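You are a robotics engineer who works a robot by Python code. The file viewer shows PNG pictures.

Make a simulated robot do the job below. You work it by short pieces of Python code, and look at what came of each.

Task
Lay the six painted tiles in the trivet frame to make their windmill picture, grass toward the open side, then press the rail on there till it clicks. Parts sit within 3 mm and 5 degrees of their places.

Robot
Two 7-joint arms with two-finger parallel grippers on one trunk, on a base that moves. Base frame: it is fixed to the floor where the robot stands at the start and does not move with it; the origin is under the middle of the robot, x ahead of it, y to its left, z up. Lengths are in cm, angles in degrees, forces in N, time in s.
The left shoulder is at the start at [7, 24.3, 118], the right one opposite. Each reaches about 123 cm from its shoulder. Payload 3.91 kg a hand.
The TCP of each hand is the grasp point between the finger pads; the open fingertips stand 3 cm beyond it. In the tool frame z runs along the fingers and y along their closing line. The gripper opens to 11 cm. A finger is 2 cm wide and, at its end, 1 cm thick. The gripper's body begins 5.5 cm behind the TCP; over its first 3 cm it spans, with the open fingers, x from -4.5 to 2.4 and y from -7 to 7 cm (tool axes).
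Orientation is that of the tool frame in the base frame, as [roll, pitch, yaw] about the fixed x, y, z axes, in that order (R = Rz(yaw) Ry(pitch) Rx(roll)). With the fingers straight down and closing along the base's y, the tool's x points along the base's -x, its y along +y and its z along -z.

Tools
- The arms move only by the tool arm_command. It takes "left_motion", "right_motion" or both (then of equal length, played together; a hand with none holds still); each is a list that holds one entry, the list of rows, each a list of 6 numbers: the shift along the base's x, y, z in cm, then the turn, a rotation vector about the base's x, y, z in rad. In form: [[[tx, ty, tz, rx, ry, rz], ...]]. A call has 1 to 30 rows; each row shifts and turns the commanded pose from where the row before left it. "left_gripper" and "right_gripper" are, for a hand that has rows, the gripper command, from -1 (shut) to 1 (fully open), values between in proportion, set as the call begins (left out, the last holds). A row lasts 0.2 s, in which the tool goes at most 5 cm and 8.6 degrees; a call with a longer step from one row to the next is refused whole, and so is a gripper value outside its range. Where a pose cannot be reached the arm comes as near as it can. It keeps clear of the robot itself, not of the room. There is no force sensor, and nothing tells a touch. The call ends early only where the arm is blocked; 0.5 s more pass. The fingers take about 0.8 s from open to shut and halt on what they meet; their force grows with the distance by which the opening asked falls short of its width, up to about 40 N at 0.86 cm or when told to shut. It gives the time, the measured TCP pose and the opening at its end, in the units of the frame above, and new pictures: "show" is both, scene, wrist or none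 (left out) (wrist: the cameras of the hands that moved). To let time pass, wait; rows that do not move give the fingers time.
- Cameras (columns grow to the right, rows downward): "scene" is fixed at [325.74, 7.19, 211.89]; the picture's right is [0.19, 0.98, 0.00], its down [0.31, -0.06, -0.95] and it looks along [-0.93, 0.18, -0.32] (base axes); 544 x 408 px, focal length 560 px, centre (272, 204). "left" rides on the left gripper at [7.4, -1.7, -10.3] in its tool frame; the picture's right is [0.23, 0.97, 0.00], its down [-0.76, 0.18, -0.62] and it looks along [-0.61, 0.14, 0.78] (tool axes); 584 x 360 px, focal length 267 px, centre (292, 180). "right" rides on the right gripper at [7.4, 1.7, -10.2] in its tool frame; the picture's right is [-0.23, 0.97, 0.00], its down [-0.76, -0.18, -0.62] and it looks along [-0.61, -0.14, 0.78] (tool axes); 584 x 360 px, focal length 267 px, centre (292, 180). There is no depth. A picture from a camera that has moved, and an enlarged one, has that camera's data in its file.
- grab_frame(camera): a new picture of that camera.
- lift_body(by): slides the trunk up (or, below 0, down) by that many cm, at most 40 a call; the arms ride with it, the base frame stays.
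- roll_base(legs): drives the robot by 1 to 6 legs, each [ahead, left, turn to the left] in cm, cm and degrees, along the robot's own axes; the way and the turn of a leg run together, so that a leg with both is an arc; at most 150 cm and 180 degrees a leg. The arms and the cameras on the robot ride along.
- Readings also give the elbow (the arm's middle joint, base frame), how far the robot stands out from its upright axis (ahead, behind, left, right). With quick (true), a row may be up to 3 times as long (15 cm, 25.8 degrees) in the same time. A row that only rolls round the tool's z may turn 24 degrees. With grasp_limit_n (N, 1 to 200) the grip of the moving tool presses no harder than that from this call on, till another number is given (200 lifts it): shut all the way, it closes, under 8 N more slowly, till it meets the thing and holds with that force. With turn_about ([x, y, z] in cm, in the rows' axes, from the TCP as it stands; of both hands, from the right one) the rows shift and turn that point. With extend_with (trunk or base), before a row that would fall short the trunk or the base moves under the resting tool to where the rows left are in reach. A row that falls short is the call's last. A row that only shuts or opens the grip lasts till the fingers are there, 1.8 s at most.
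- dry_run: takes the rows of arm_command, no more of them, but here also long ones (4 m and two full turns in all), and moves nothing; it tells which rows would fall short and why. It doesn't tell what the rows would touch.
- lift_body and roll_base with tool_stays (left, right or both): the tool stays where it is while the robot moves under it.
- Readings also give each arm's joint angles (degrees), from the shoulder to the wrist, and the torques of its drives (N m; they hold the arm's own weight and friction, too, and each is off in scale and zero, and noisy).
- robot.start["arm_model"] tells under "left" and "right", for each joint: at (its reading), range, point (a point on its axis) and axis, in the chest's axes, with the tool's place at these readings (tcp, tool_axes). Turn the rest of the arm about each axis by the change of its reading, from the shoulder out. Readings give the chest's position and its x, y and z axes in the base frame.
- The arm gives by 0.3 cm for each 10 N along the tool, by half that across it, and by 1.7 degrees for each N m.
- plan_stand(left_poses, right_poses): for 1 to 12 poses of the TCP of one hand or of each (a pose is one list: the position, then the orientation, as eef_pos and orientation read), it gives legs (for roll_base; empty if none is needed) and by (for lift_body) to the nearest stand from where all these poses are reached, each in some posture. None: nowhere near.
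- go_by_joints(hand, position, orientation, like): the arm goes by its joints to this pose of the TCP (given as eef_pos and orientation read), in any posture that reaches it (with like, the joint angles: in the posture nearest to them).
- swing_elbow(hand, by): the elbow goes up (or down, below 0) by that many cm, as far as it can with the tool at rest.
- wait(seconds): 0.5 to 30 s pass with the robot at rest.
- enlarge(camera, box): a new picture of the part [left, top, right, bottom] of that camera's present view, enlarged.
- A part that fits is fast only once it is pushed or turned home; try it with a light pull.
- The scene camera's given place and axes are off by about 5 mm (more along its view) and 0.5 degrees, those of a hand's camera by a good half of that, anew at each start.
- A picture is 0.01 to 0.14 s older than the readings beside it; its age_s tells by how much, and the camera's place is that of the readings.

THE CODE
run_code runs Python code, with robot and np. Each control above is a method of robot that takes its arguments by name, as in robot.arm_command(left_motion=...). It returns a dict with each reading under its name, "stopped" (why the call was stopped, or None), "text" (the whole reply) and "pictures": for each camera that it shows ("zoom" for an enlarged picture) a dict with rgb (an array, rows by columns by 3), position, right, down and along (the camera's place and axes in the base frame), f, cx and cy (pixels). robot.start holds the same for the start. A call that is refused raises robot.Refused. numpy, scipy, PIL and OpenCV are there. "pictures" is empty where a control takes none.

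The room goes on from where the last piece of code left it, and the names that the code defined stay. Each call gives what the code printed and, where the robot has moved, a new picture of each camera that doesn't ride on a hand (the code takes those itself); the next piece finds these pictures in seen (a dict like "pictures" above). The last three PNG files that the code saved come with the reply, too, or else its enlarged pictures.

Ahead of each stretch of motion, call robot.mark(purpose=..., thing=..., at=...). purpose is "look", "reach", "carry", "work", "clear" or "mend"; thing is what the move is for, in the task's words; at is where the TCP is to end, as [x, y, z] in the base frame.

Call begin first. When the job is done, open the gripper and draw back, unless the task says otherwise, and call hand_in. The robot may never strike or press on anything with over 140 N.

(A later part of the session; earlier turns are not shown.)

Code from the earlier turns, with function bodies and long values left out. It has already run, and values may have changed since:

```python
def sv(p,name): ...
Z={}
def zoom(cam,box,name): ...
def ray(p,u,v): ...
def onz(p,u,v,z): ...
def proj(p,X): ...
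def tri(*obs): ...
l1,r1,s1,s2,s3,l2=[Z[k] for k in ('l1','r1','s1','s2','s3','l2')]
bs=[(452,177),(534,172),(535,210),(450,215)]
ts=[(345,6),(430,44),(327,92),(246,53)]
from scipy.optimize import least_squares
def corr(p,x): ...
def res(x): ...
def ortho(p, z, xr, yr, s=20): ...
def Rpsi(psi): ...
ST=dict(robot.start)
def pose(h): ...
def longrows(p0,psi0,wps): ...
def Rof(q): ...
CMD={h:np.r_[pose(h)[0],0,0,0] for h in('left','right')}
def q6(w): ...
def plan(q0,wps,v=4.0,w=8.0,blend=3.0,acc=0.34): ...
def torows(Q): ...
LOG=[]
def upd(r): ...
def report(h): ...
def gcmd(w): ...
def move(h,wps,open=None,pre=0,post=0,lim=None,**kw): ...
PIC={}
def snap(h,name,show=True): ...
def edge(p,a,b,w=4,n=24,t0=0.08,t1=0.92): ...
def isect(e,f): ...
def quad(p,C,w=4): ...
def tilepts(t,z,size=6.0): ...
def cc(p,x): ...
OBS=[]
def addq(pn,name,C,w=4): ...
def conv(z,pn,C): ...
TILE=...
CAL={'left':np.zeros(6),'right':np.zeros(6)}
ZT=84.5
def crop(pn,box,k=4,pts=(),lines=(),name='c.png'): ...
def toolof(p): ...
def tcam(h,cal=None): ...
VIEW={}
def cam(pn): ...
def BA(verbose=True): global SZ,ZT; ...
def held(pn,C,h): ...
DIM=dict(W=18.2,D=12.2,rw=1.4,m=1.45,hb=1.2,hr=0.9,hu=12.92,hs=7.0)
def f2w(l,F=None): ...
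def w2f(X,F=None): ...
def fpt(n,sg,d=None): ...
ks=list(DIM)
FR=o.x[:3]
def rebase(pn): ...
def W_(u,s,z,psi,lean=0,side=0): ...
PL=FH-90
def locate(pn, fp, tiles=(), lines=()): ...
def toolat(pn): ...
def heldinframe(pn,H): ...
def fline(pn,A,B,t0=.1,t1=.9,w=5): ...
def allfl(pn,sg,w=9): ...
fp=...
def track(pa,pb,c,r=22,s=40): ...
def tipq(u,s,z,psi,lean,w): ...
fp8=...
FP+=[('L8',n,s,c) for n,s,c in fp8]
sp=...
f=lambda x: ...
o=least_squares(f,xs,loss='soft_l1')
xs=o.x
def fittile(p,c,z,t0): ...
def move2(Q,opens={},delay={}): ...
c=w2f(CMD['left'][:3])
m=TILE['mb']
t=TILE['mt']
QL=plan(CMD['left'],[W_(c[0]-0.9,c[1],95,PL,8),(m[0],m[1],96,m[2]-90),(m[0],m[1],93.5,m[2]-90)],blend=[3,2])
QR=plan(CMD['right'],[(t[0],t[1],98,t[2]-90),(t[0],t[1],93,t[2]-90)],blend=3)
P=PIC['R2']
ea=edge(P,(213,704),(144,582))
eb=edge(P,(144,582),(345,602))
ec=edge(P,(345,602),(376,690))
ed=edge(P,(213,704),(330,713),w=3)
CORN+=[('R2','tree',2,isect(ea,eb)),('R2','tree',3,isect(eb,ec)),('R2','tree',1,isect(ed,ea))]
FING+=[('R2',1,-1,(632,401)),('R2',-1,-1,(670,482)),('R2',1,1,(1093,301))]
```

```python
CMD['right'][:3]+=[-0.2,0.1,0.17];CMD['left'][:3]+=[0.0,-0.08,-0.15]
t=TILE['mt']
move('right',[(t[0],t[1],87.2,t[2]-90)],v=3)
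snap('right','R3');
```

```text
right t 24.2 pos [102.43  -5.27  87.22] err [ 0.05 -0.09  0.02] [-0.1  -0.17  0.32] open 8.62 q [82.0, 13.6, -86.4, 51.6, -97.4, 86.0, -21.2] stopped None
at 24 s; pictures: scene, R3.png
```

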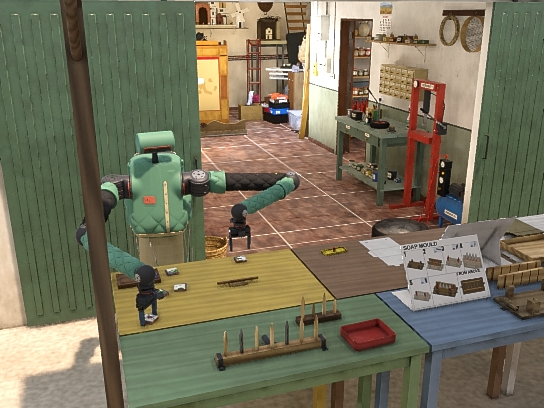

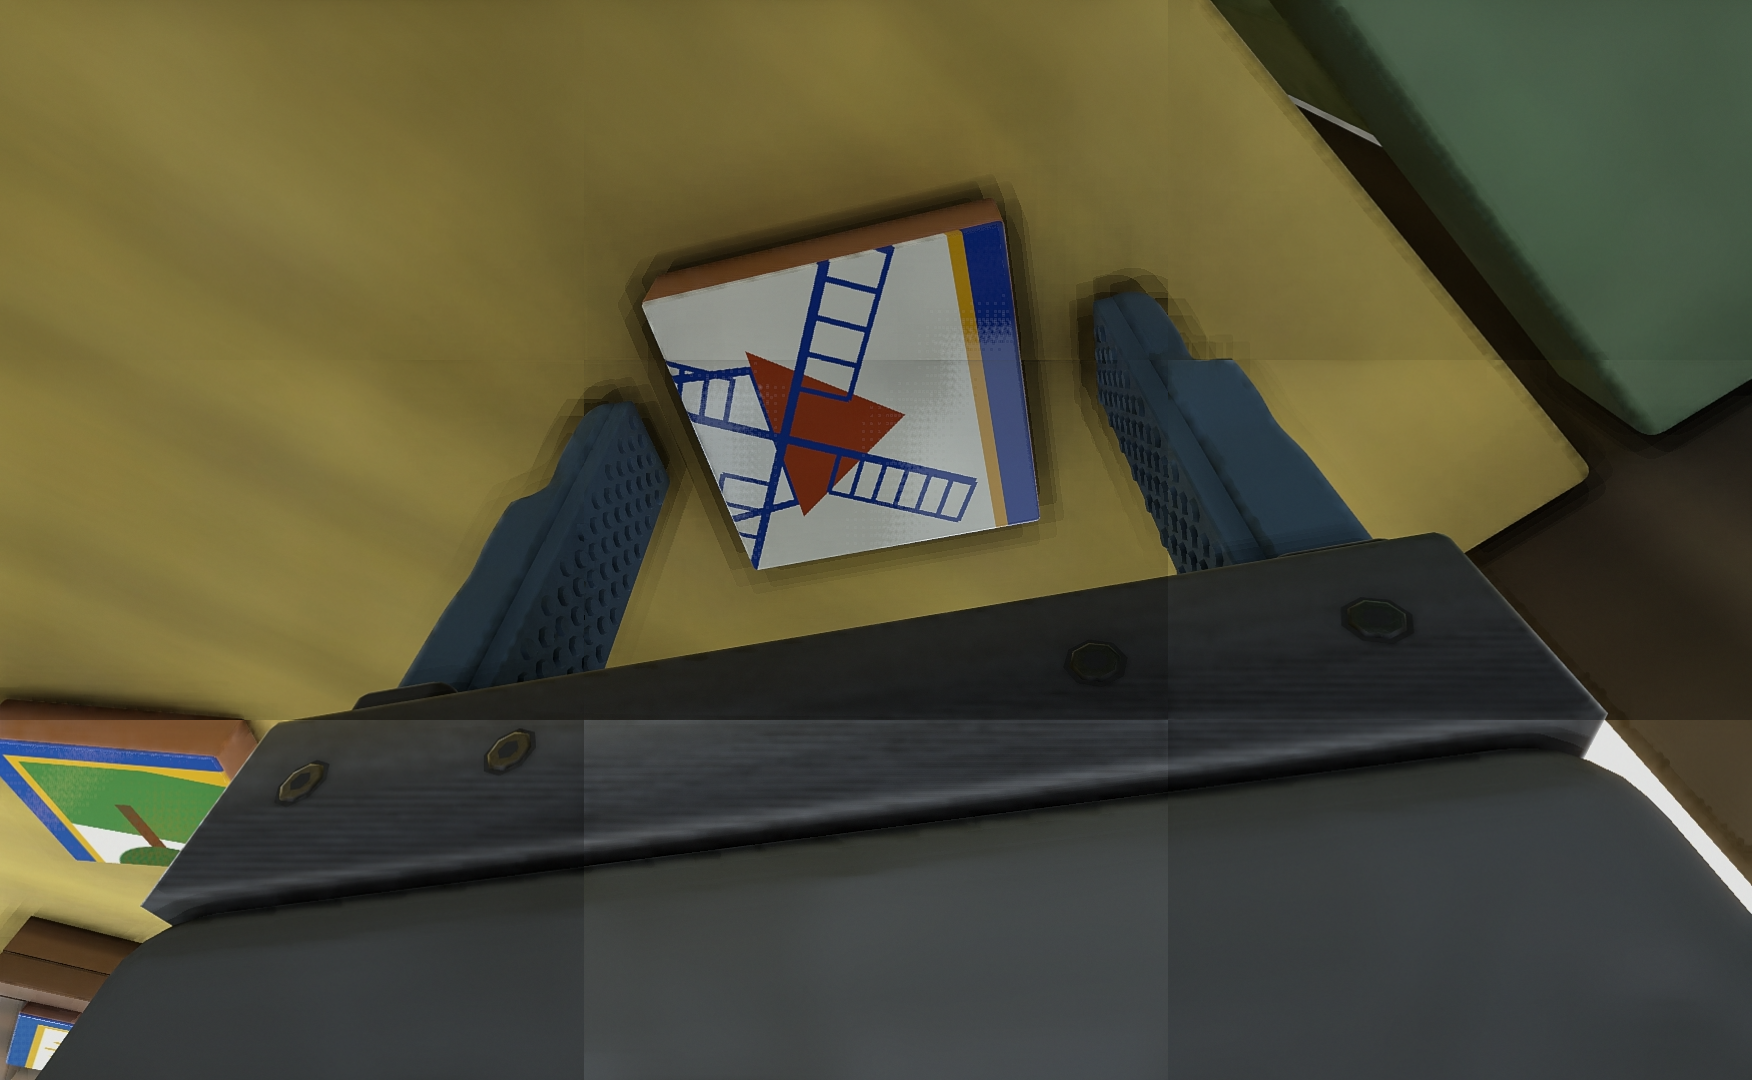

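```python
addq('R3','mt',[(1003,221),(1040,519),(757,570),(642,303)])
BA()
held('R3',[(1003,221),(1040,519),(757,570),(642,303)],'right')
move('right',[],open=0,post=1,lim=20)
if 5.5<ST['right_opening']<6.2:
    robot.mark(purpose='carry',thing='windmill sails tile',at=f2w([-4.7,0.1,88.4]).tolist())
    c=CMD['right']
    move('right',[(c[0],c[1],93,c[3]),W_(-4.7,-0.25,93.5,PL),W_(-4.7,-0.25,90.4,PL)],blend=[3,2.5])
snap('right','R4');
```

```text
R3 mt [[1003.8, 219.3], [1041.2, 520.5], [754.2, 570.6], [640.0, 302.5]]
L [ 0.    0.05 -0.3 ] [ 0.05 -0.05 -0.45] [0.03 0.06 0.1 ] R [-0.05  0.09 -0.16] [ 0.2   0.37 -0.17] [0.04 0.07 0.11]
ZT,size,fw,fy,fz [85.106  5.979  0.964  0.075  3.069] [0.111 0.01  0.013 0.027 0.091] cost 26.8
{'bird': [74.6, 9.57, 177.07], 'mb': [47.45, 42.89, 96.71], 'mt': [102.34, -5.16, -30.97], 'sun': [61.58, 35.31, 139.93], 'sun2': [58.48, 29.34, 139.16], 'tree': [79.19, -0.19, -142.07]}
{'railA': [76.15, 27.33, 85.99], 'railB': [77.34, 27.53, 86.21]}
big residuals {}
held [ 0.03 -0.08  2.19 -0.04  0.34  0.16] res [ 0.1 -0.  -0.3  0.1  0.3  0.1 -0.1 -0.1 -0.   0.2]
right t 25.8 pos [102.37  -5.29  87.2 ] err [-0.01 -0.11  0.  ] [-0.12  0.19 -0.18] open 5.93 q [81.9, 13.4, -86.4, 51.3, -97.3, 86.2, -21.1] stopped None
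right t 29.5 pos [ 61.41 -11.44  90.27] err [-0.39 -0.15 -0.13] [0.15 0.33 0.12] open 5.93 q [79.7, 45.0, -88.4, 123.6, -99.3, 89.1, -19.9] stopped None
at 30 s; pictures: scene, R4.png
```

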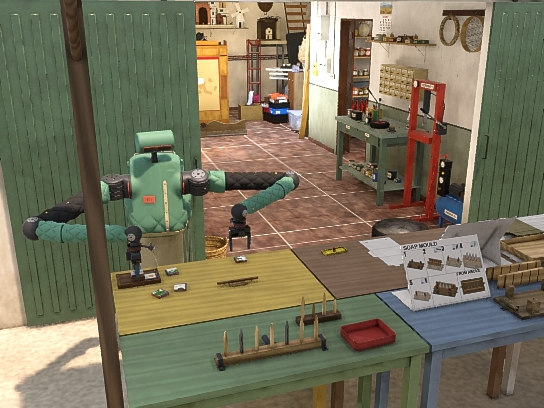

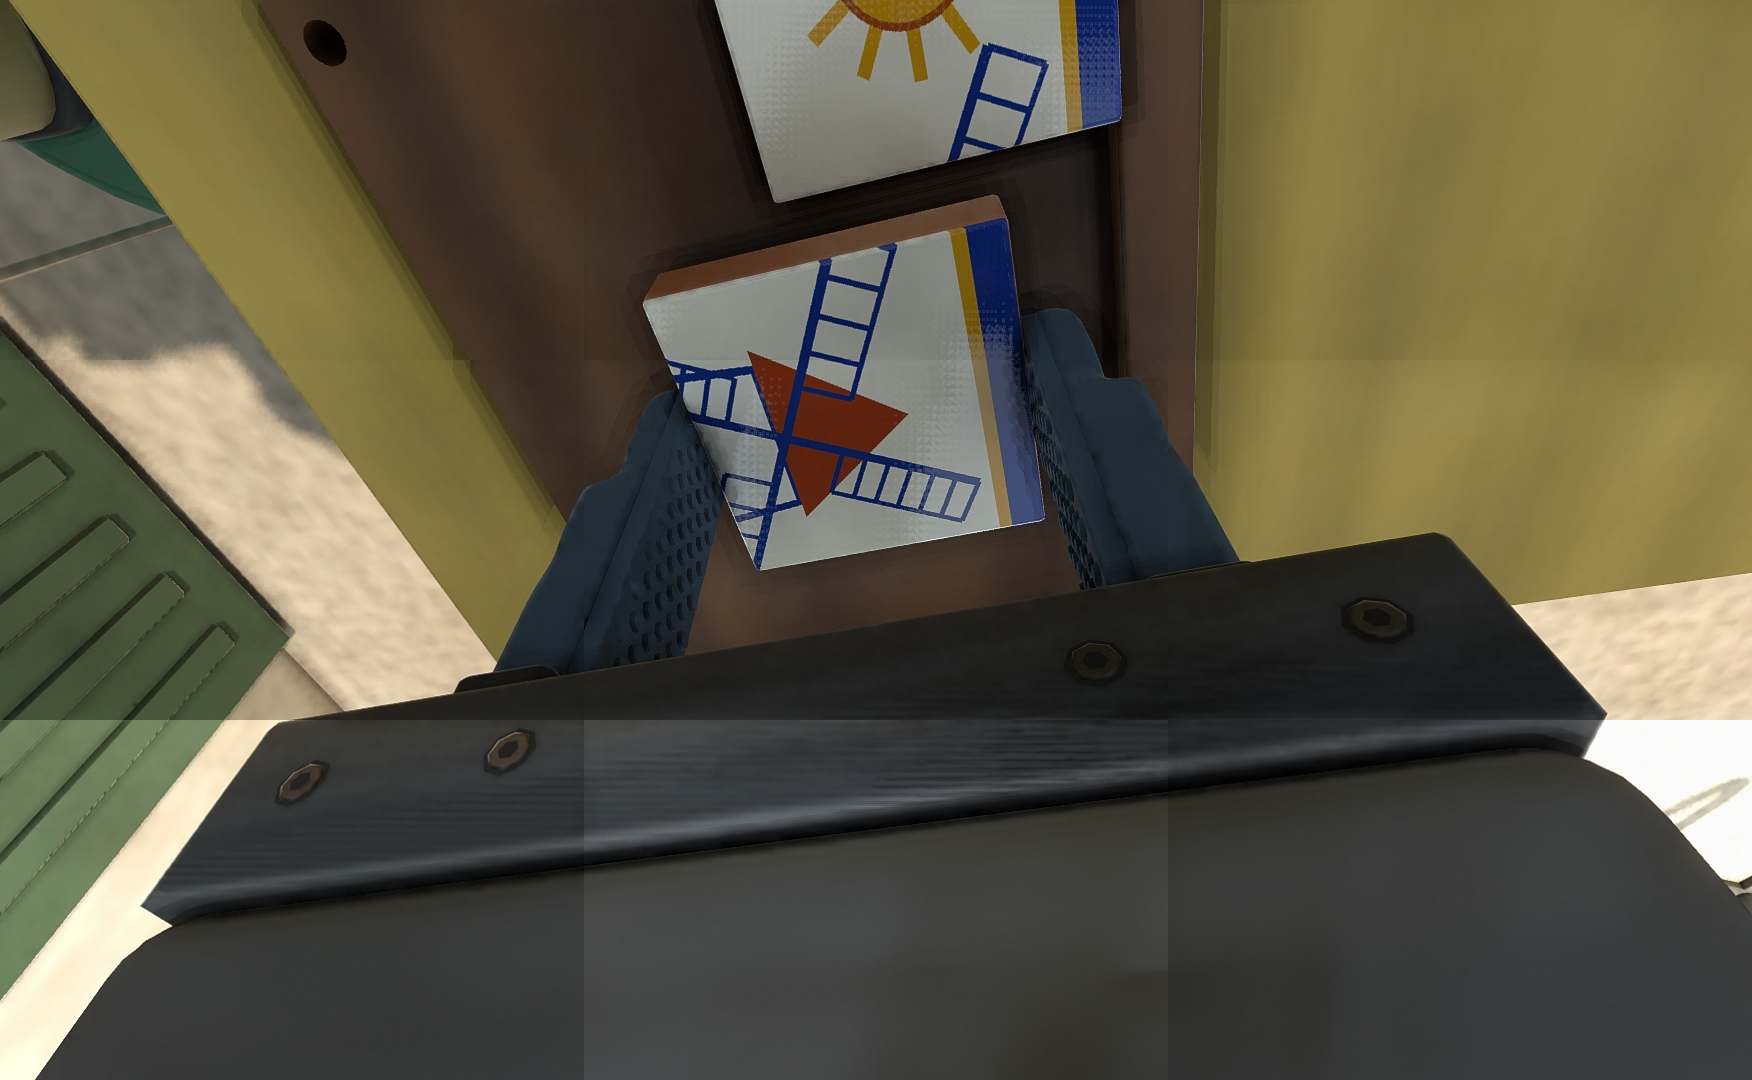

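```python
def fitframe():
    global FR
    vs=sorted({v for v,*_ in FP});d0=np.array([18.25,12.2,1.4,1.45,1.2,0.9,12.92,7.0]);sd=np.array([.3,.3,.1,.1,.03,.1,.3,.3])
    def f(x):
        d=dict(zip(ks,x[3:11]));V=dict(zip(vs,x[11:].reshape(-1,6)));C={v:cc(PIC[v],CAL[PIC[v]['hand']]+V[v]) for v in vs}
        return np.concatenate([(proj(C[v],f2w(fpt(n,s,d),x[:3]))-c)/1.2 for v,n,s,c in FP]+[(x[3:11]-d0)/sd,(x[11:].reshape(-1,6)/[.0015,.0015,.0015,.08,.08,.06]).ravel()])
    o=least_squares(f,np.r_[FR,d0,np.zeros(6*len(vs))],loss='soft_l1');print(o.x[:3].round(2),{k:round(float(v),2) for k,v in zip(ks,o.x[3:11])},np.abs(o.fun).max().round(1))
    FR=o.x[:3];DIM.update(zip(ks,o.x[3:11]))
    for v,x in zip(vs,o.x[11:].reshape(-1,6)):VIEW[v]=x
FP+=[('L6',n,s,c) for n,s,c in fp]
fitframe();FH=FR[2];PL=FH-90
ZR=ZT+1.2
c=quad(PIC['L8'],[(1051,322),(955,566),(685,548),(719,267)]);SUN=np.array([w2f(onz(cam('L8'),*u,ZR)) for u in c]);print(SUN.round(2))
P=PIC['R4']
ea=edge(P,(1120,2),(1122,120));eb=edge(P,(1122,120),(775,203));ec=edge(P,(775,203),(715,2))
cs=np.array([isect(ea,eb),isect(eb,ec)])
print(np.array([w2f(onz(cam('R4'),*u,ZR)) for u in cs]).round(2))
zr=fpt('fo',1)[2]
lns=[([DIM['rw'],4,zr],[DIM['rw'],-6,zr],edge(P,(1203,5),(1193,460))),(fpt('bn',1),fpt('bn',-1),edge(P,(259,5),(565,515),w=3))]
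locate('R4',[('hole',1,(325,43))],tiles=[(f2w(SUN[1:3]),cs)],lines=lns)
H=held('R4',[(1007,218),(1044,520),(760,570),(643,302)],'right');heldinframe('R4',H);print(w2f(CMD['right'][:3]))
```

```text
[ 66.41 -10.32   8.48] {'W': 18.32, 'D': 12.1, 'rw': 1.36, 'm': 1.42, 'hb': 1.17, 'hr': 0.88, 'hu': 12.84, 'hs': 7.04} 2.2
[[ 0.05  9.06 86.31]
 [ 0.04  3.09 86.31]
 [-5.94  3.1  86.31]
 [-5.93  9.08 86.31]]
[[ 0.16  3.16 86.31]
 [-5.85  3.18 86.31]]
view [-0.02 -0.09  0.03] [-0.08  0.03  0.13] res [-1.  -0.5 -1.8  0.5  0.4  0.2  0.8  0.4  0.7  0.6]
held [ 0.09 -0.02  2.09 -0.2   0.31 -0.06] res [ 0.1 -0.  -0.2  0.1  0.3  0.1 -0.1 -0.1 -0.1  0.2]
tcp in frame [-5.14 -0.46 90.35] tile top corners (u,s,z) [[-2.17, 2.64, 88.29], [-2.17, -3.36, 88.23], [-8.17, 2.64, 88.29], [-8.17, -3.36, 88.23]] centre [-5.17 -0.36 88.26]
[-4.70575567 -0.28452323 90.4       ]
at 30 s; pictures: none, as the robot has not moved
```

```python
c=w2f(CMD['right'][:3])
move('right',[W_(c[0]+0.35,c[1]+0.15,c[2]-1.85,PL),W_(c[0]+0.35,c[1]+0.52,c[2]-1.9,PL)],v=1.2,blend=0.3)
snap('right','R5');
```

```text
right t 30.7 pos [ 61.95 -10.73  88.44] err [-0.12 -0.   -0.06] [ 0.07  0.21 -0.18] open 5.93 q [79.6, 44.0, -90.0, 122.3, -100.4, 87.8, -19.8] stopped None
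at 31 s; pictures: scene, R5.png
```

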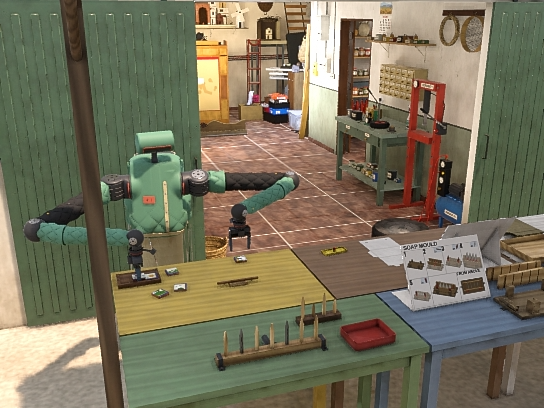

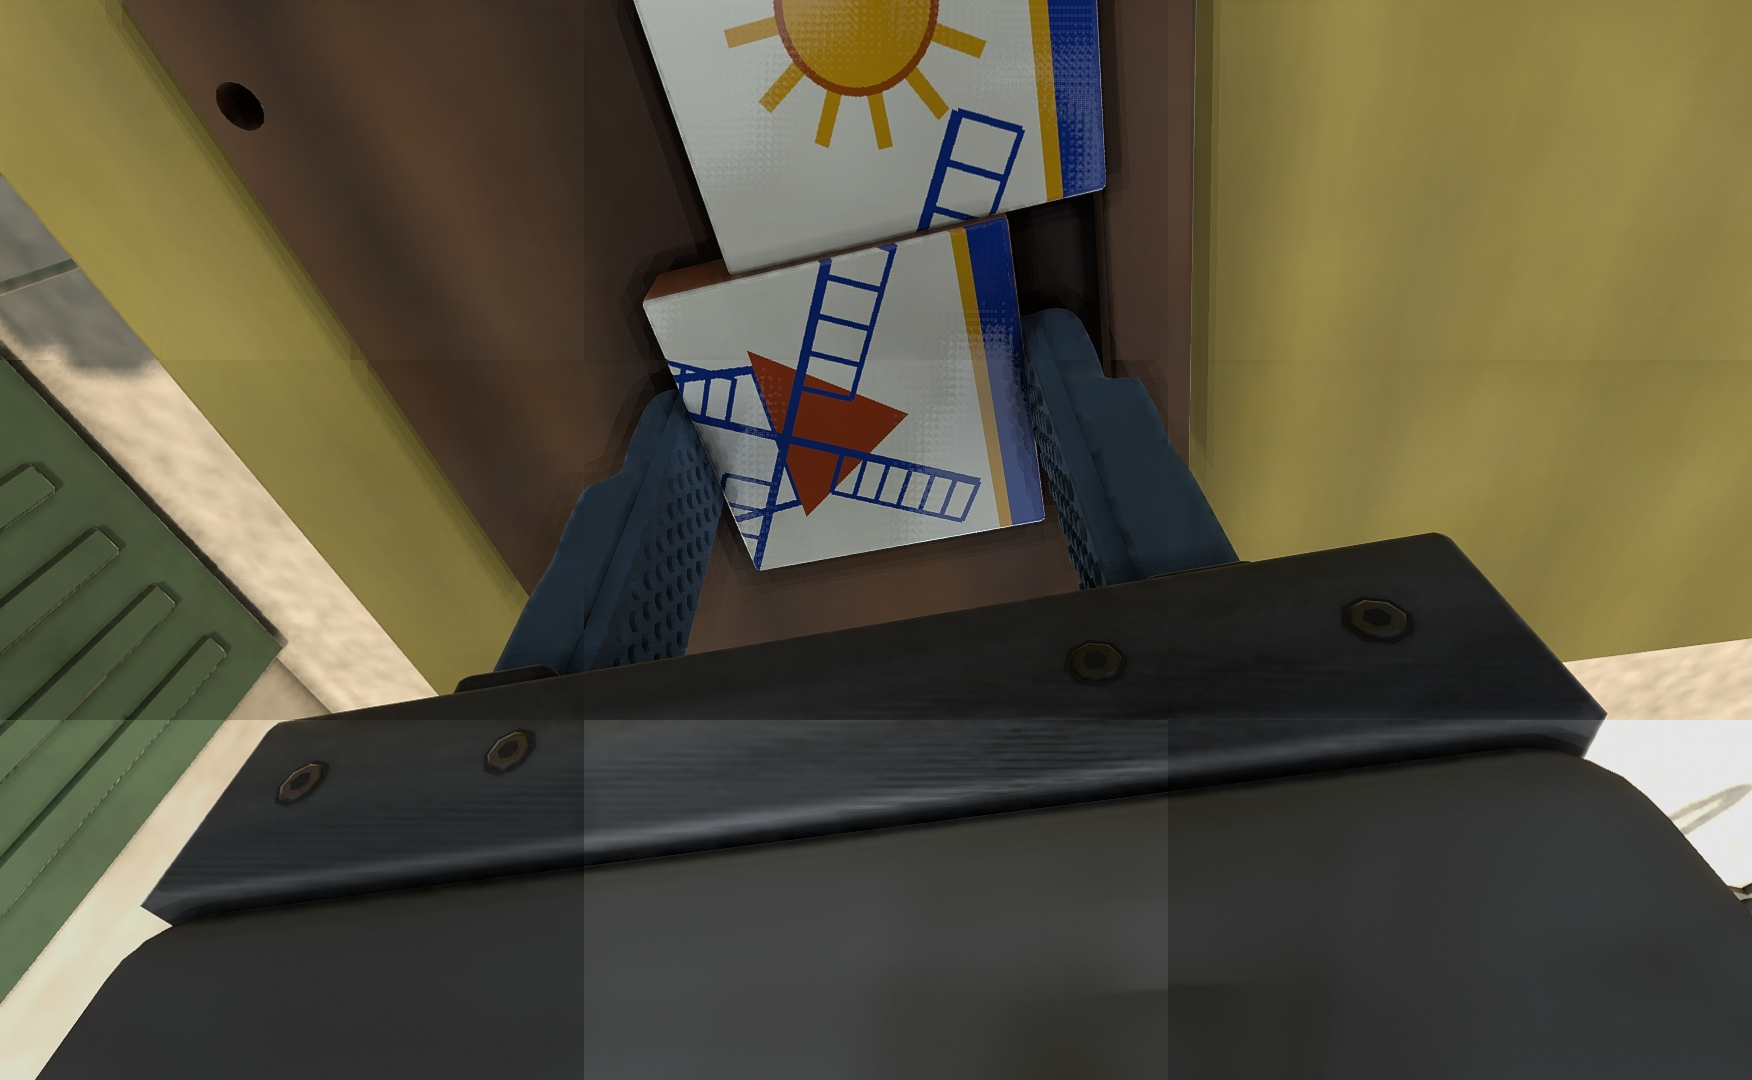

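```python
P=PIC['R5']
ea=edge(P,(1098,2),(1105,188));eb=edge(P,(1105,188),(731,274),w=2.5);ec=edge(P,(731,274),(635,2))
cs=np.array([isect(ea,eb),isect(eb,ec)]);print(cs)
lns=[([DIM['rw'],4,zr],[DIM['rw'],-6,zr],edge(P,(1197,5),(1189,460))),(fpt('bn',1),fpt('bn',-1),edge(P,(127,5),(528,595),w=3))]
locate('R5',[('hole',1,(240,106))],tiles=[(f2w(SUN[1:3]),cs)],lines=lns)
heldinframe('R5',H);print(w2f(CMD['right'][:3]))
crop('R5',(630,170,1130,330),3);
```

```text
[[1106.71193108  189.28181619]
 [ 728.49276405  272.44375809]]
view [ 0.03 -0.19  0.07] [0.04 0.13 0.15] res [-1.8 -1.4 -2.5  0.1  0.2  0.8  1.5  0.3  2.7  4.8]
tcp in frame [-4.48 -0.01 88.47] tile top corners (u,s,z) [[-1.49, 3.07, 86.4], [-1.51, -2.93, 86.37], [-7.49, 3.09, 86.41], [-7.51, -2.91, 86.37]] centre [-4.5   0.08 86.39]
[-4.35575567  0.23547677 88.5       ]
at 31 s; pictures: c.png
```

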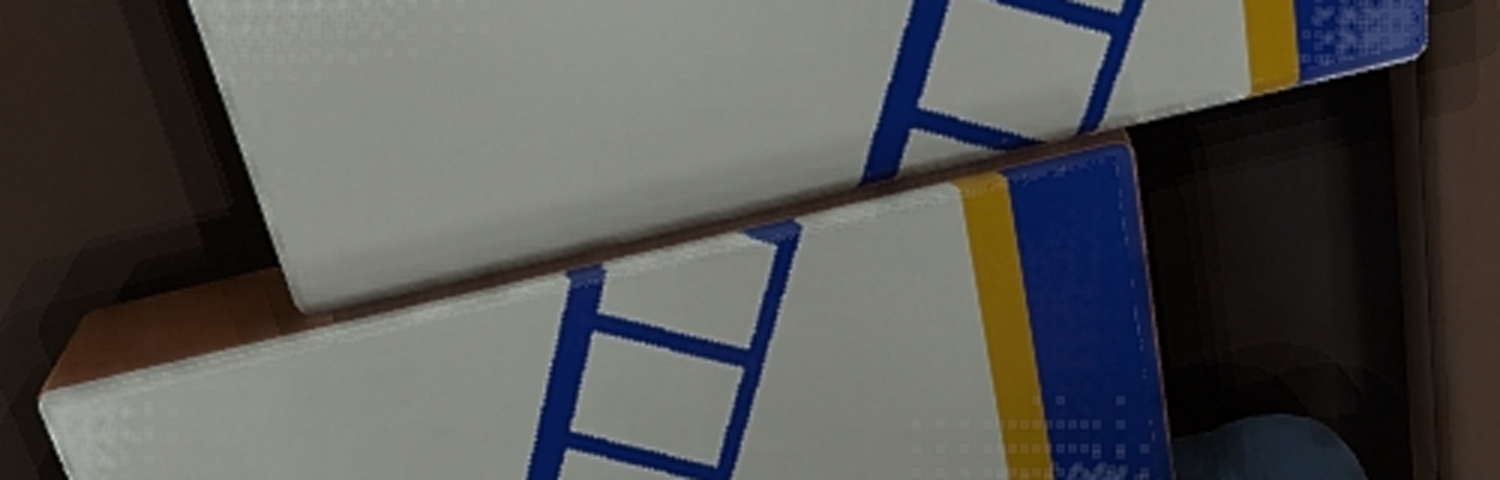

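```python
ZB=85.1
c=w2f(CMD['right'][:3])
move('right',[W_(c[0]-0.05,c[1],c[2]-0.1,PL)],v=1)
move('right',[],open=6.6,post=1)
robot.mark(purpose='work',thing='windmill sails tile',at=f2w([-3.2,0.1,89]).tolist())
move('right',[tipq(c[0]-3.3,c[1],ZB+0.5,PL,10,6.6),tipq(-5.85,c[1]+0.05,ZB+0.5,PL,10,6.6)],v=0.9,w=5,blend=0.3,acc=.5)
p=snap('right','R6');
```

```text
right t 31.0 pos [ 61.95 -10.74  88.43] err [-0.07 -0.01  0.03] [ 0.17  0.23 -0.18] open 5.93 q [79.6, 44.0, -90.0, 122.3, -100.4, 87.7, -19.9] stopped None
right t 31.8 pos [ 62.02 -10.8   88.33] err [ 0.   -0.07 -0.07] [ 0.07  0.21 -0.18] open 6.62 q [79.5, 44.0, -90.0, 122.3, -100.4, 87.8, -19.9] stopped None
right t 33.1 pos [ 63.48 -10.52  89.04] err [ 0.2  -0.02 -0.12] [ 0.06  0.31 -0.18] open 6.62 q [79.5, 44.8, -89.9, 124.8, -109.9, 84.9, -17.6] stopped None
at 33 s; pictures: scene, R6.png
```

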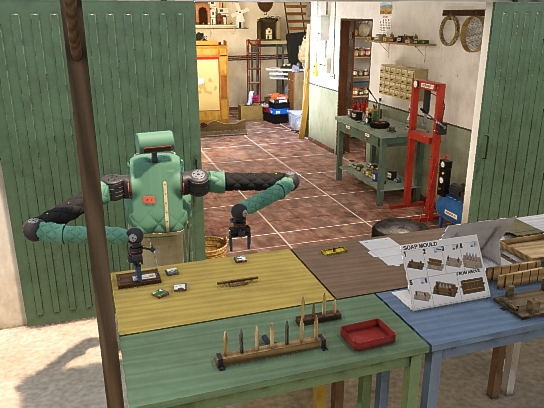

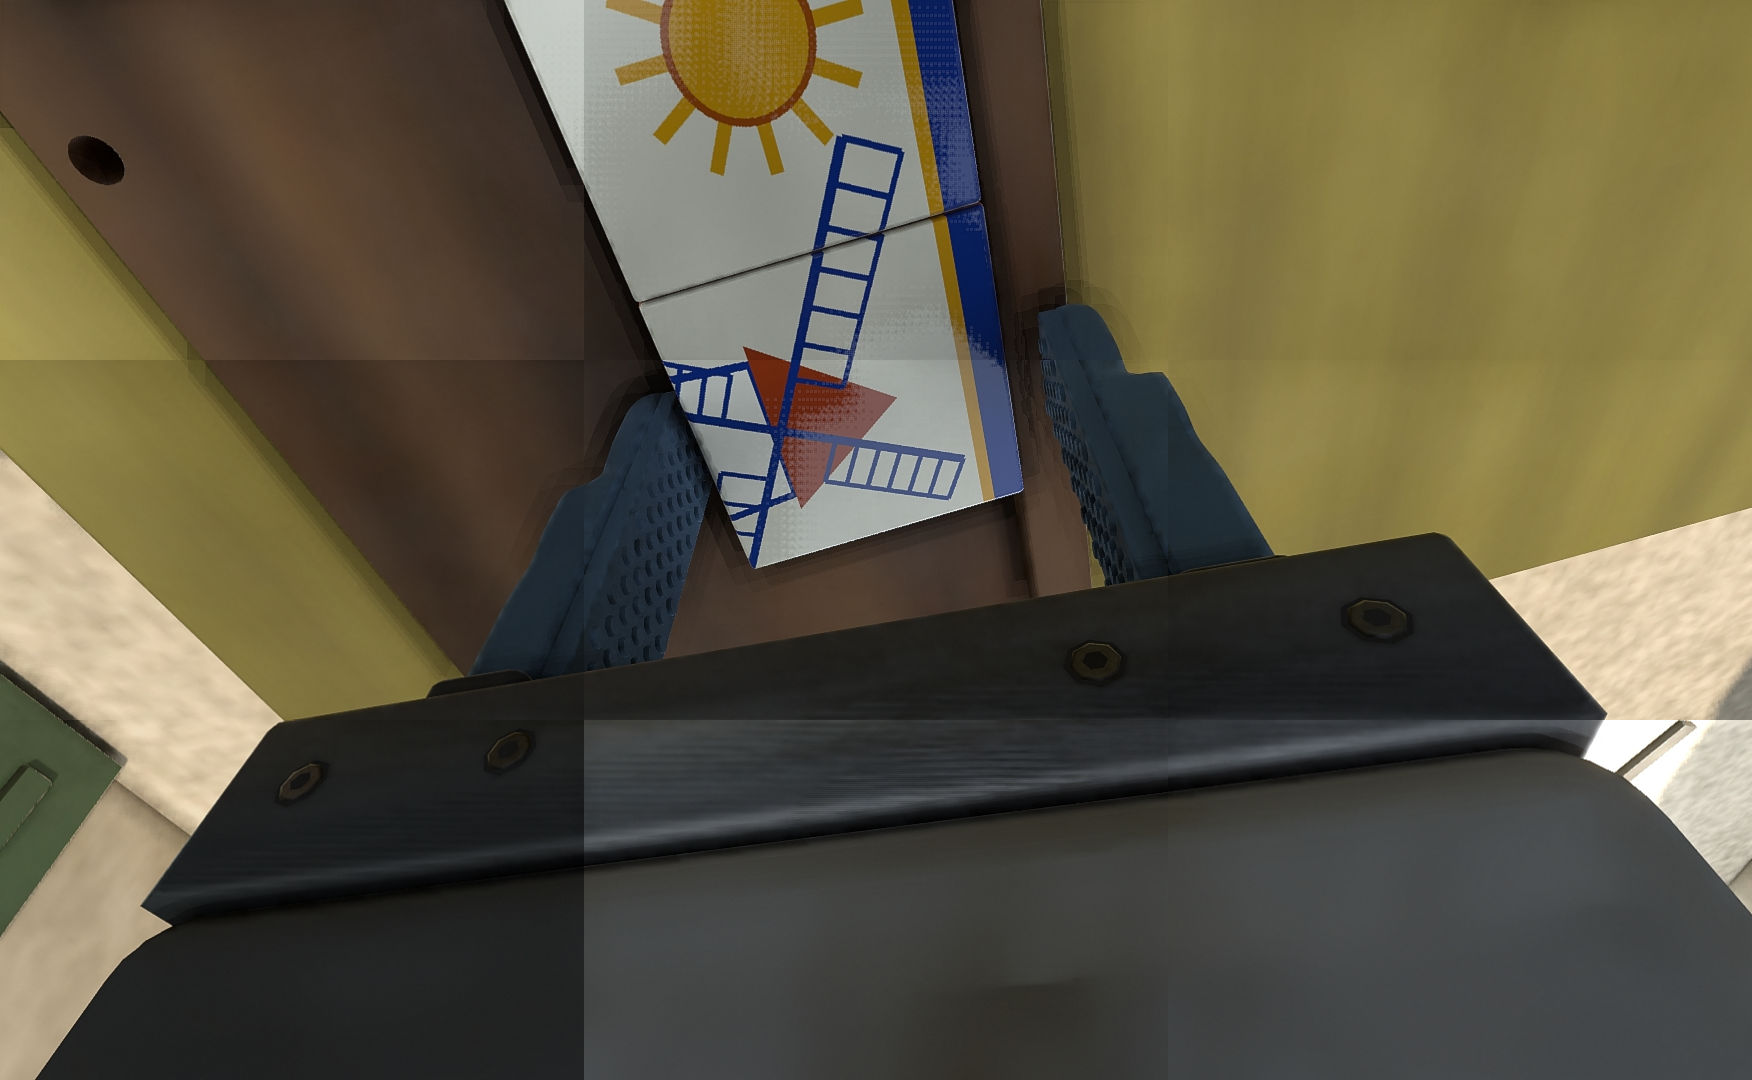

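```python
c=w2f(CMD['right'][:3]);t=TILE['bird']
robot.mark(purpose='clear',thing='windmill sails tile',at=f2w([c[0]-0.7,c[1],92]).tolist())
robot.mark(purpose='reach',thing='birds tile',at=[t[0],t[1],87.2])
Q=[W_(c[0]-0.8,c[1],94,PL,8),(t[0],t[1],94.5,t[2]-270),(t[0],t[1],92,t[2]-270)]
move('right',Q,open=8.4,blend=[2.5,2])
snap('right','R7');
```

```text
right t 35.6 pos [74.65  9.55 92.03] err [ 0.05 -0.02  0.03] [-0.2  -0.09  0.13] open 8.46 q [82.0, 19.3, -86.8, 96.4, -98.0, 91.1, -10.2] stopped None
at 36 s; pictures: scene, R7.png
```

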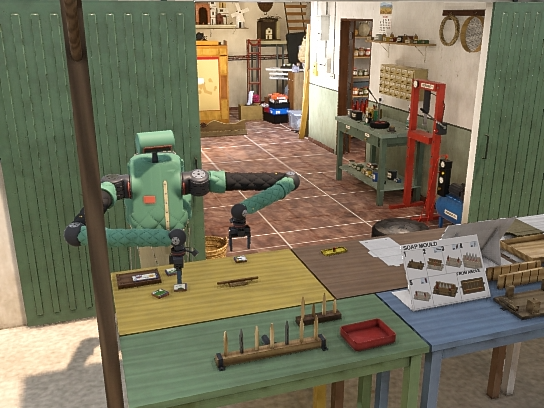

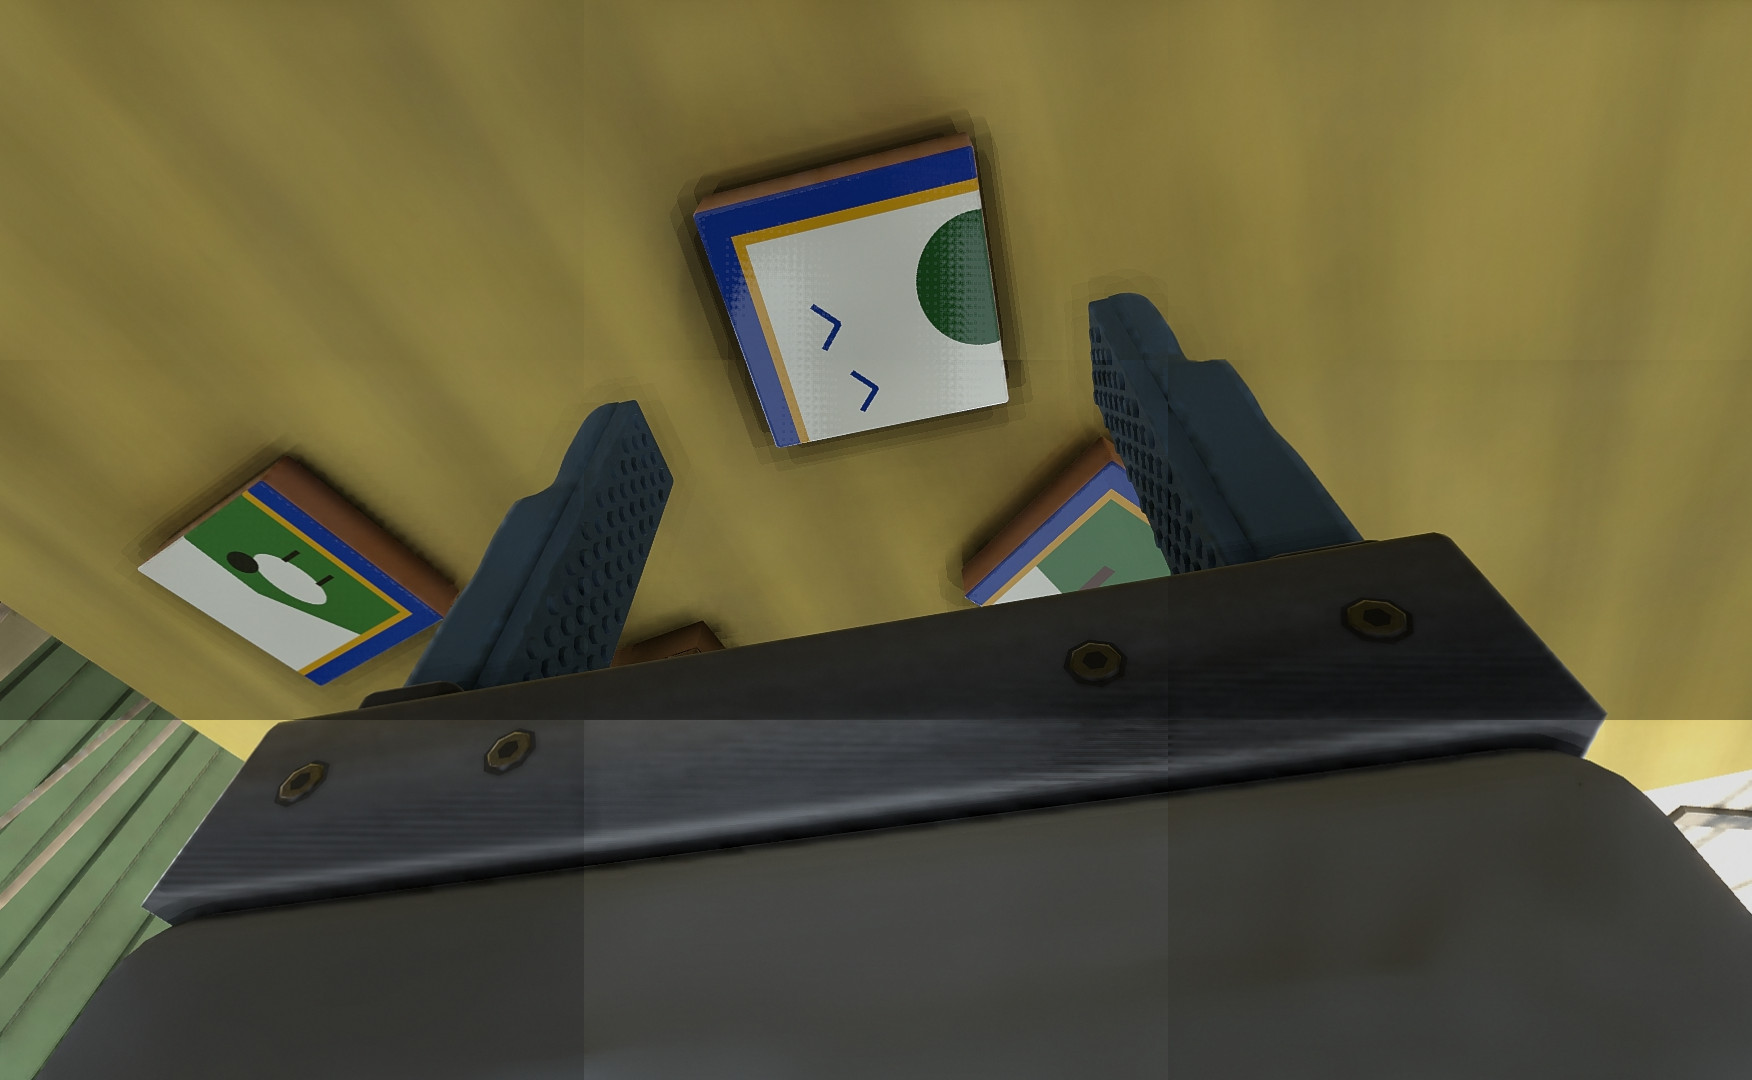

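```python
addq('R7','bird',[(777,447),(694,214),(972,145),(1008,402)])
addq('R7','sheep',[(319,686),(138,569),(261,480),(443,617)])
BA()
def pick(h,name,psi,pn,z=87.2):
    t=TILE[name];move(h,[(t[0],t[1],z,psi)],v=3)
    snap(h,pn,False);C=proj(cam(pn),tilepts(t,ZT));c=quad(PIC[pn],C,12);c=quad(PIC[pn],c,4)
    x=held(pn,c,h);ok=np.abs(c-C).max()<14 and abs(x[0])<.4 and abs(x[1])<.5 and 1.8<x[2]<2.5
    if not ok: sv(PIC[pn],pn+'.png');print('not seated');return None
    OBS.append((pn,name,c))
    move(h,[],open=0,post=1,lim=20)
    return c if 5.5<ST[h+'_opening']<6.2 else None
cb=pick('right','bird',TILE['bird'][2]-270,'R8')
if cb is not None:
    robot.mark(purpose='carry',thing='birds tile',at=f2w([-4.7,-6,88.4]).tolist())
    c=CMD['right']
    move('right',[(c[0],c[1],93,c[3]),W_(-4.75,-6.05,93,PL-180),W_(-4.75,-6.05,90.3,PL-180)],blend=[3,2])
    snap('right','R9')
```

```text
R7 bird [[776.6, 448.5], [692.1, 214.1], [973.5, 144.7], [1009.6, 401.9]]
R7 sheep [[320.8, 686.4], [136.0, 569.1], [262.0, 480.0], [443.9, 617.8]]
L [ 0.    0.05 -0.29] [ 0.05 -0.05 -0.49] [0.03 0.07 0.1 ] R [-0.12  0.07 -0.21] [ 0.22  0.36 -0.25] [0.03 0.07 0.11]
ZT,size,fw,fy,fz [85.148  5.976  0.969  0.091  3.074] [0.109 0.009 0.013 0.025 0.093] cost 29.7
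{'bird': [74.57, 9.57, 177.06], 'mb': [47.44, 42.87, 96.7], 'mt': [102.36, -5.14, -30.93], 'sheep': [55.93, 5.89, -164.56], 'sun': [61.56, 35.3, 139.93], 'sun2': [58.47, 29.32, 139.15], 'tree': [79.16, -0.19, -142.08]}
{'railA': [76.11, 27.32, 86.03], 'railB': [77.3, 27.51, 86.25]}
big residuals {}
right t 36.9 pos [74.51  9.56 87.06] err [-0.06 -0.01 -0.14] [-0.21 -0.19  0.14] open 8.46 q [80.1, 19.1, -89.3, 95.6, -100.1, 88.1, -10.5] stopped None
held [0.01 0.03 1.99 0.3  0.3  0.04] res [ 0.4  0.1 -0.1 -0.1  0.1  0.  -0.3  0.1  0.2  0.2]
right t 38.6 pos [74.54  9.54 87.  ] err [-0.03 -0.03 -0.2 ] [-0.09  0.1   0.04] open 5.93 q [80.1, 19.1, -89.2, 95.4, -99.9, 88.2, -10.6] stopped None
right t 44.0 pos [ 62.62 -17.07  90.02] err [ 0.01 -0.07 -0.28] [ 0.18  0.13 -0.08] open 5.93 q [72.2, 50.4, -79.5, 123.5, -101.6, 93.1, 153.4] stopped None
at 44 s; pictures: scene, R9.png
```

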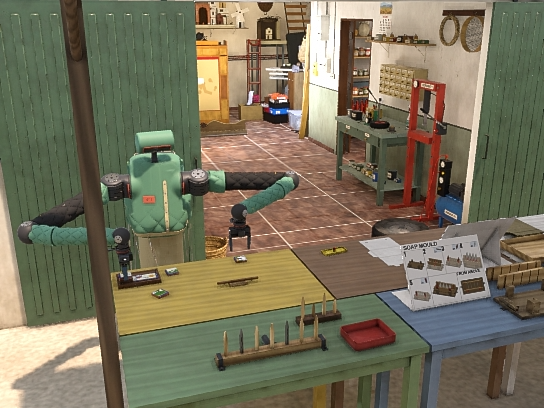

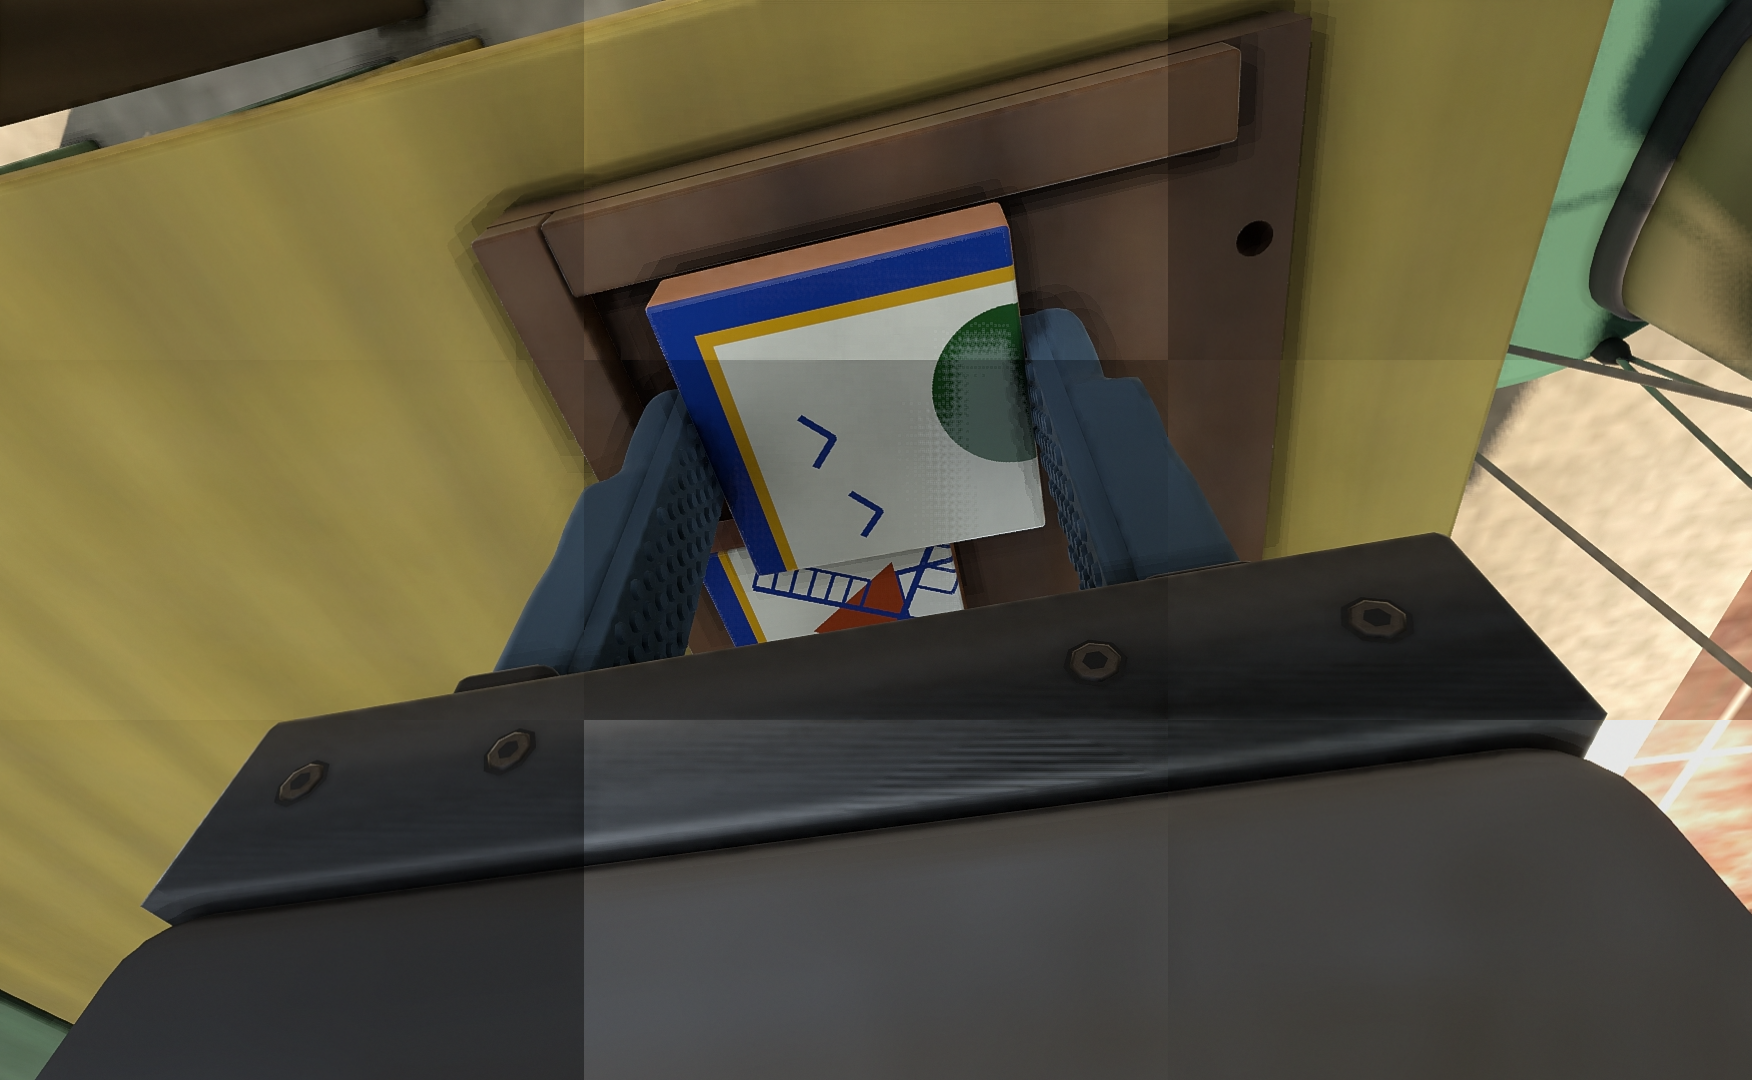

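```python
fp9=[('bn',-1,(1312,17)),('rno',-1,(1242,48)),('rni',-1,(1237,141)),('rfi',-1,(575,297)),('rfo',-1,(541,229)),('fo',-1,(472,243)),('hole',-1,(1254.5,238.5))]
p=cam('R9')
for n,s,c in fp9:
    X=fpt(n,s);print(n,(w2f(onz(p,*c,X[2]))-X).round(2))
FP+=[('R9',n,s,c) for n,s,c in fp9]
fitframe();ZR=ZT+1.2;ZB=ZT-1.2+DIM['hb'];P=PIC['R9']
lns=[(fpt('rni',-1),fpt('rfi',-1),edge(P,(1237,141),(575,297),w=3)),(fpt('bn',1),fpt('bn',-1),edge(P,(1311,25),(1263,555),w=3))]
locate('R9',fp9,lines=lns)
H=held('R9',[(760,575),(646,310),(1009,226),(1045,525)],'right');heldinframe('R9',H);print(w2f(CMD['right'][:3]))
e=edge(P,(708,555),(729,551),w=3,n=8);print(e,[w2f(onz(cam('R9'),*u,ZB+1.2)).round(2) for u in e],fpt('rni',-1))
crop('R9',(680,500,980,660),4);
```

```text
bn [0.24 0.35 0.  ]
rno [0.23 0.35 0.  ]
rni [0.24 0.39 0.  ]
rfi [0.34 0.37 0.  ]
rfo [0.36 0.42 0.  ]
fo [0.35 0.36 0.  ]
hole [0.25 0.41 0.  ]
[ 66.41 -10.23   8.51] {'W': 18.28, 'D': 12.05, 'rw': 1.35, 'm': 1.42, 'hb': 1.18, 'hr': 0.9, 'hu': 12.79, 'hs': 7.02} 3.7
view [ 0.05 -0.01  0.12] [ 0.17 -0.31 -0.04] res [ 0.2  0.8 -0.6  1.1  0.2 -0.5  0.2  2.1 -0.4 -1.2  0.3  2.2  1.1 -0.9 -0.2 -3.1 -0.2  0.3]
held [ 0.01  0.01  2.   -0.39  0.19 -0.18] res [-0.8 -0.1  0.3  0.1 -0.2  0.1  0.7 -0.2 -0.2  0.1]
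tcp in frame [-4.96 -6.36 90.09] tile top corners (u,s,z) [[-1.96, -3.36, 88.07], [-1.97, -9.36, 88.06], [-7.96, -3.36, 88.12], [-7.97, -9.36, 88.12]] centre [-4.97 -6.36 88.09]
[-4.76688818 -6.13463273 90.3       ]
(array([707.64597651, 553.1413767 ]), array([729.54025595, 553.83634373])) [array([-0.35, -2.9 , 86.33]), array([-0.84, -2.76, 86.33])] [-12.0519326   -9.14053197  86.03142862]
at 44 s; pictures: c.png
```

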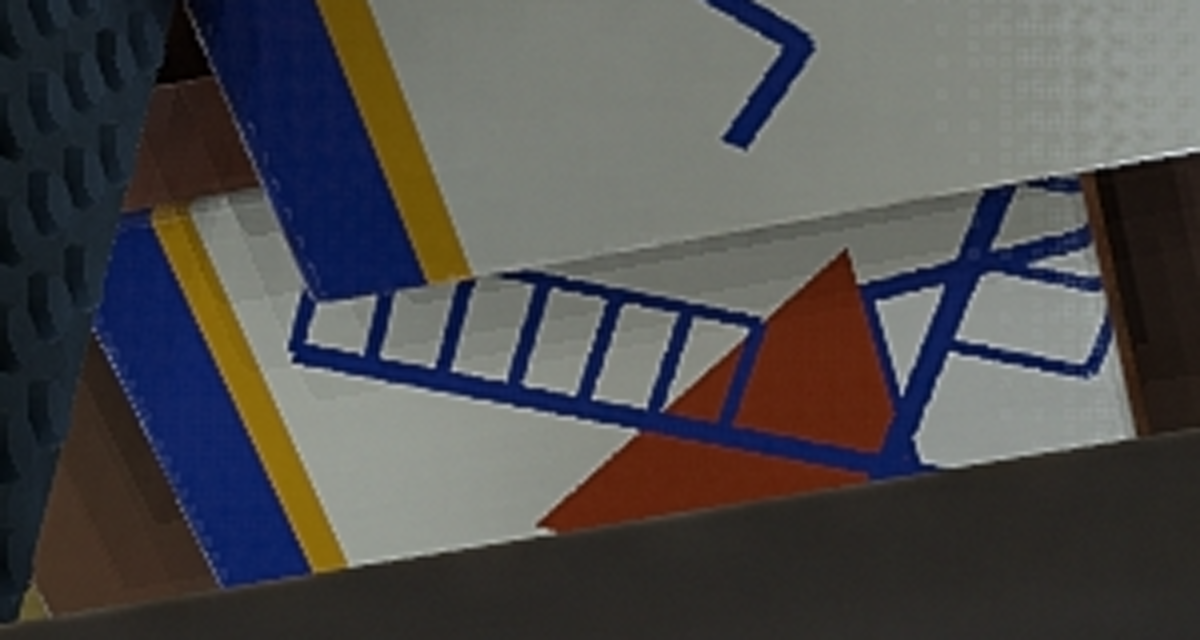

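```python
FP[:]=[f for f in FP if f[0]!='R9']
FH=FR[2];PL=FH-90
c=w2f(CMD['right'][:3]);ps=CMD['right'][3]
move('right',[W_(c[0]+0.2,c[1]+0.2,c[2]-0.7,ps),W_(c[0]+0.2,c[1]+0.42,c[2]-0.75,ps)],v=0.8,blend=0.15)
snap('right','R10',False)
fp10=[(n,s,track('R9','R10',c,s=50)) for n,s,c in fp9]
locate('R10',fp10);heldinframe('R10',H);print(w2f(CMD['right'][:3]))
crop('R10',(440,0,1340,660),1.6,pts=[f[2] for f in fp10]);
```

```text
right t 44.9 pos [ 62.75 -16.77  89.27] err [ 0.01 -0.21 -0.28] [0.18 0.13 0.02] open 5.93 q [71.8, 49.7, -79.8, 122.9, -102.3, 92.8, 153.3] stopped None
view [ 0.01  0.02 -0.03] [ 0.11 -0.17 -0.1 ] res [-0.3  1.4 -0.1  0.4  0.  -0.9  0.1  0.7 -0.7 -2.5  0.1  0.7  1.2 -0.9]
tcp in frame [-4.63 -5.97 89.37] tile top corners (u,s,z) [[-1.65, -2.97, 87.34], [-1.64, -8.97, 87.35], [-7.65, -2.98, 87.39], [-7.64, -8.98, 87.4]] centre [-4.64 -5.98 87.37]
[-4.56688818 -5.71463273 89.55      ]
at 45 s; pictures: scene, c.png
```

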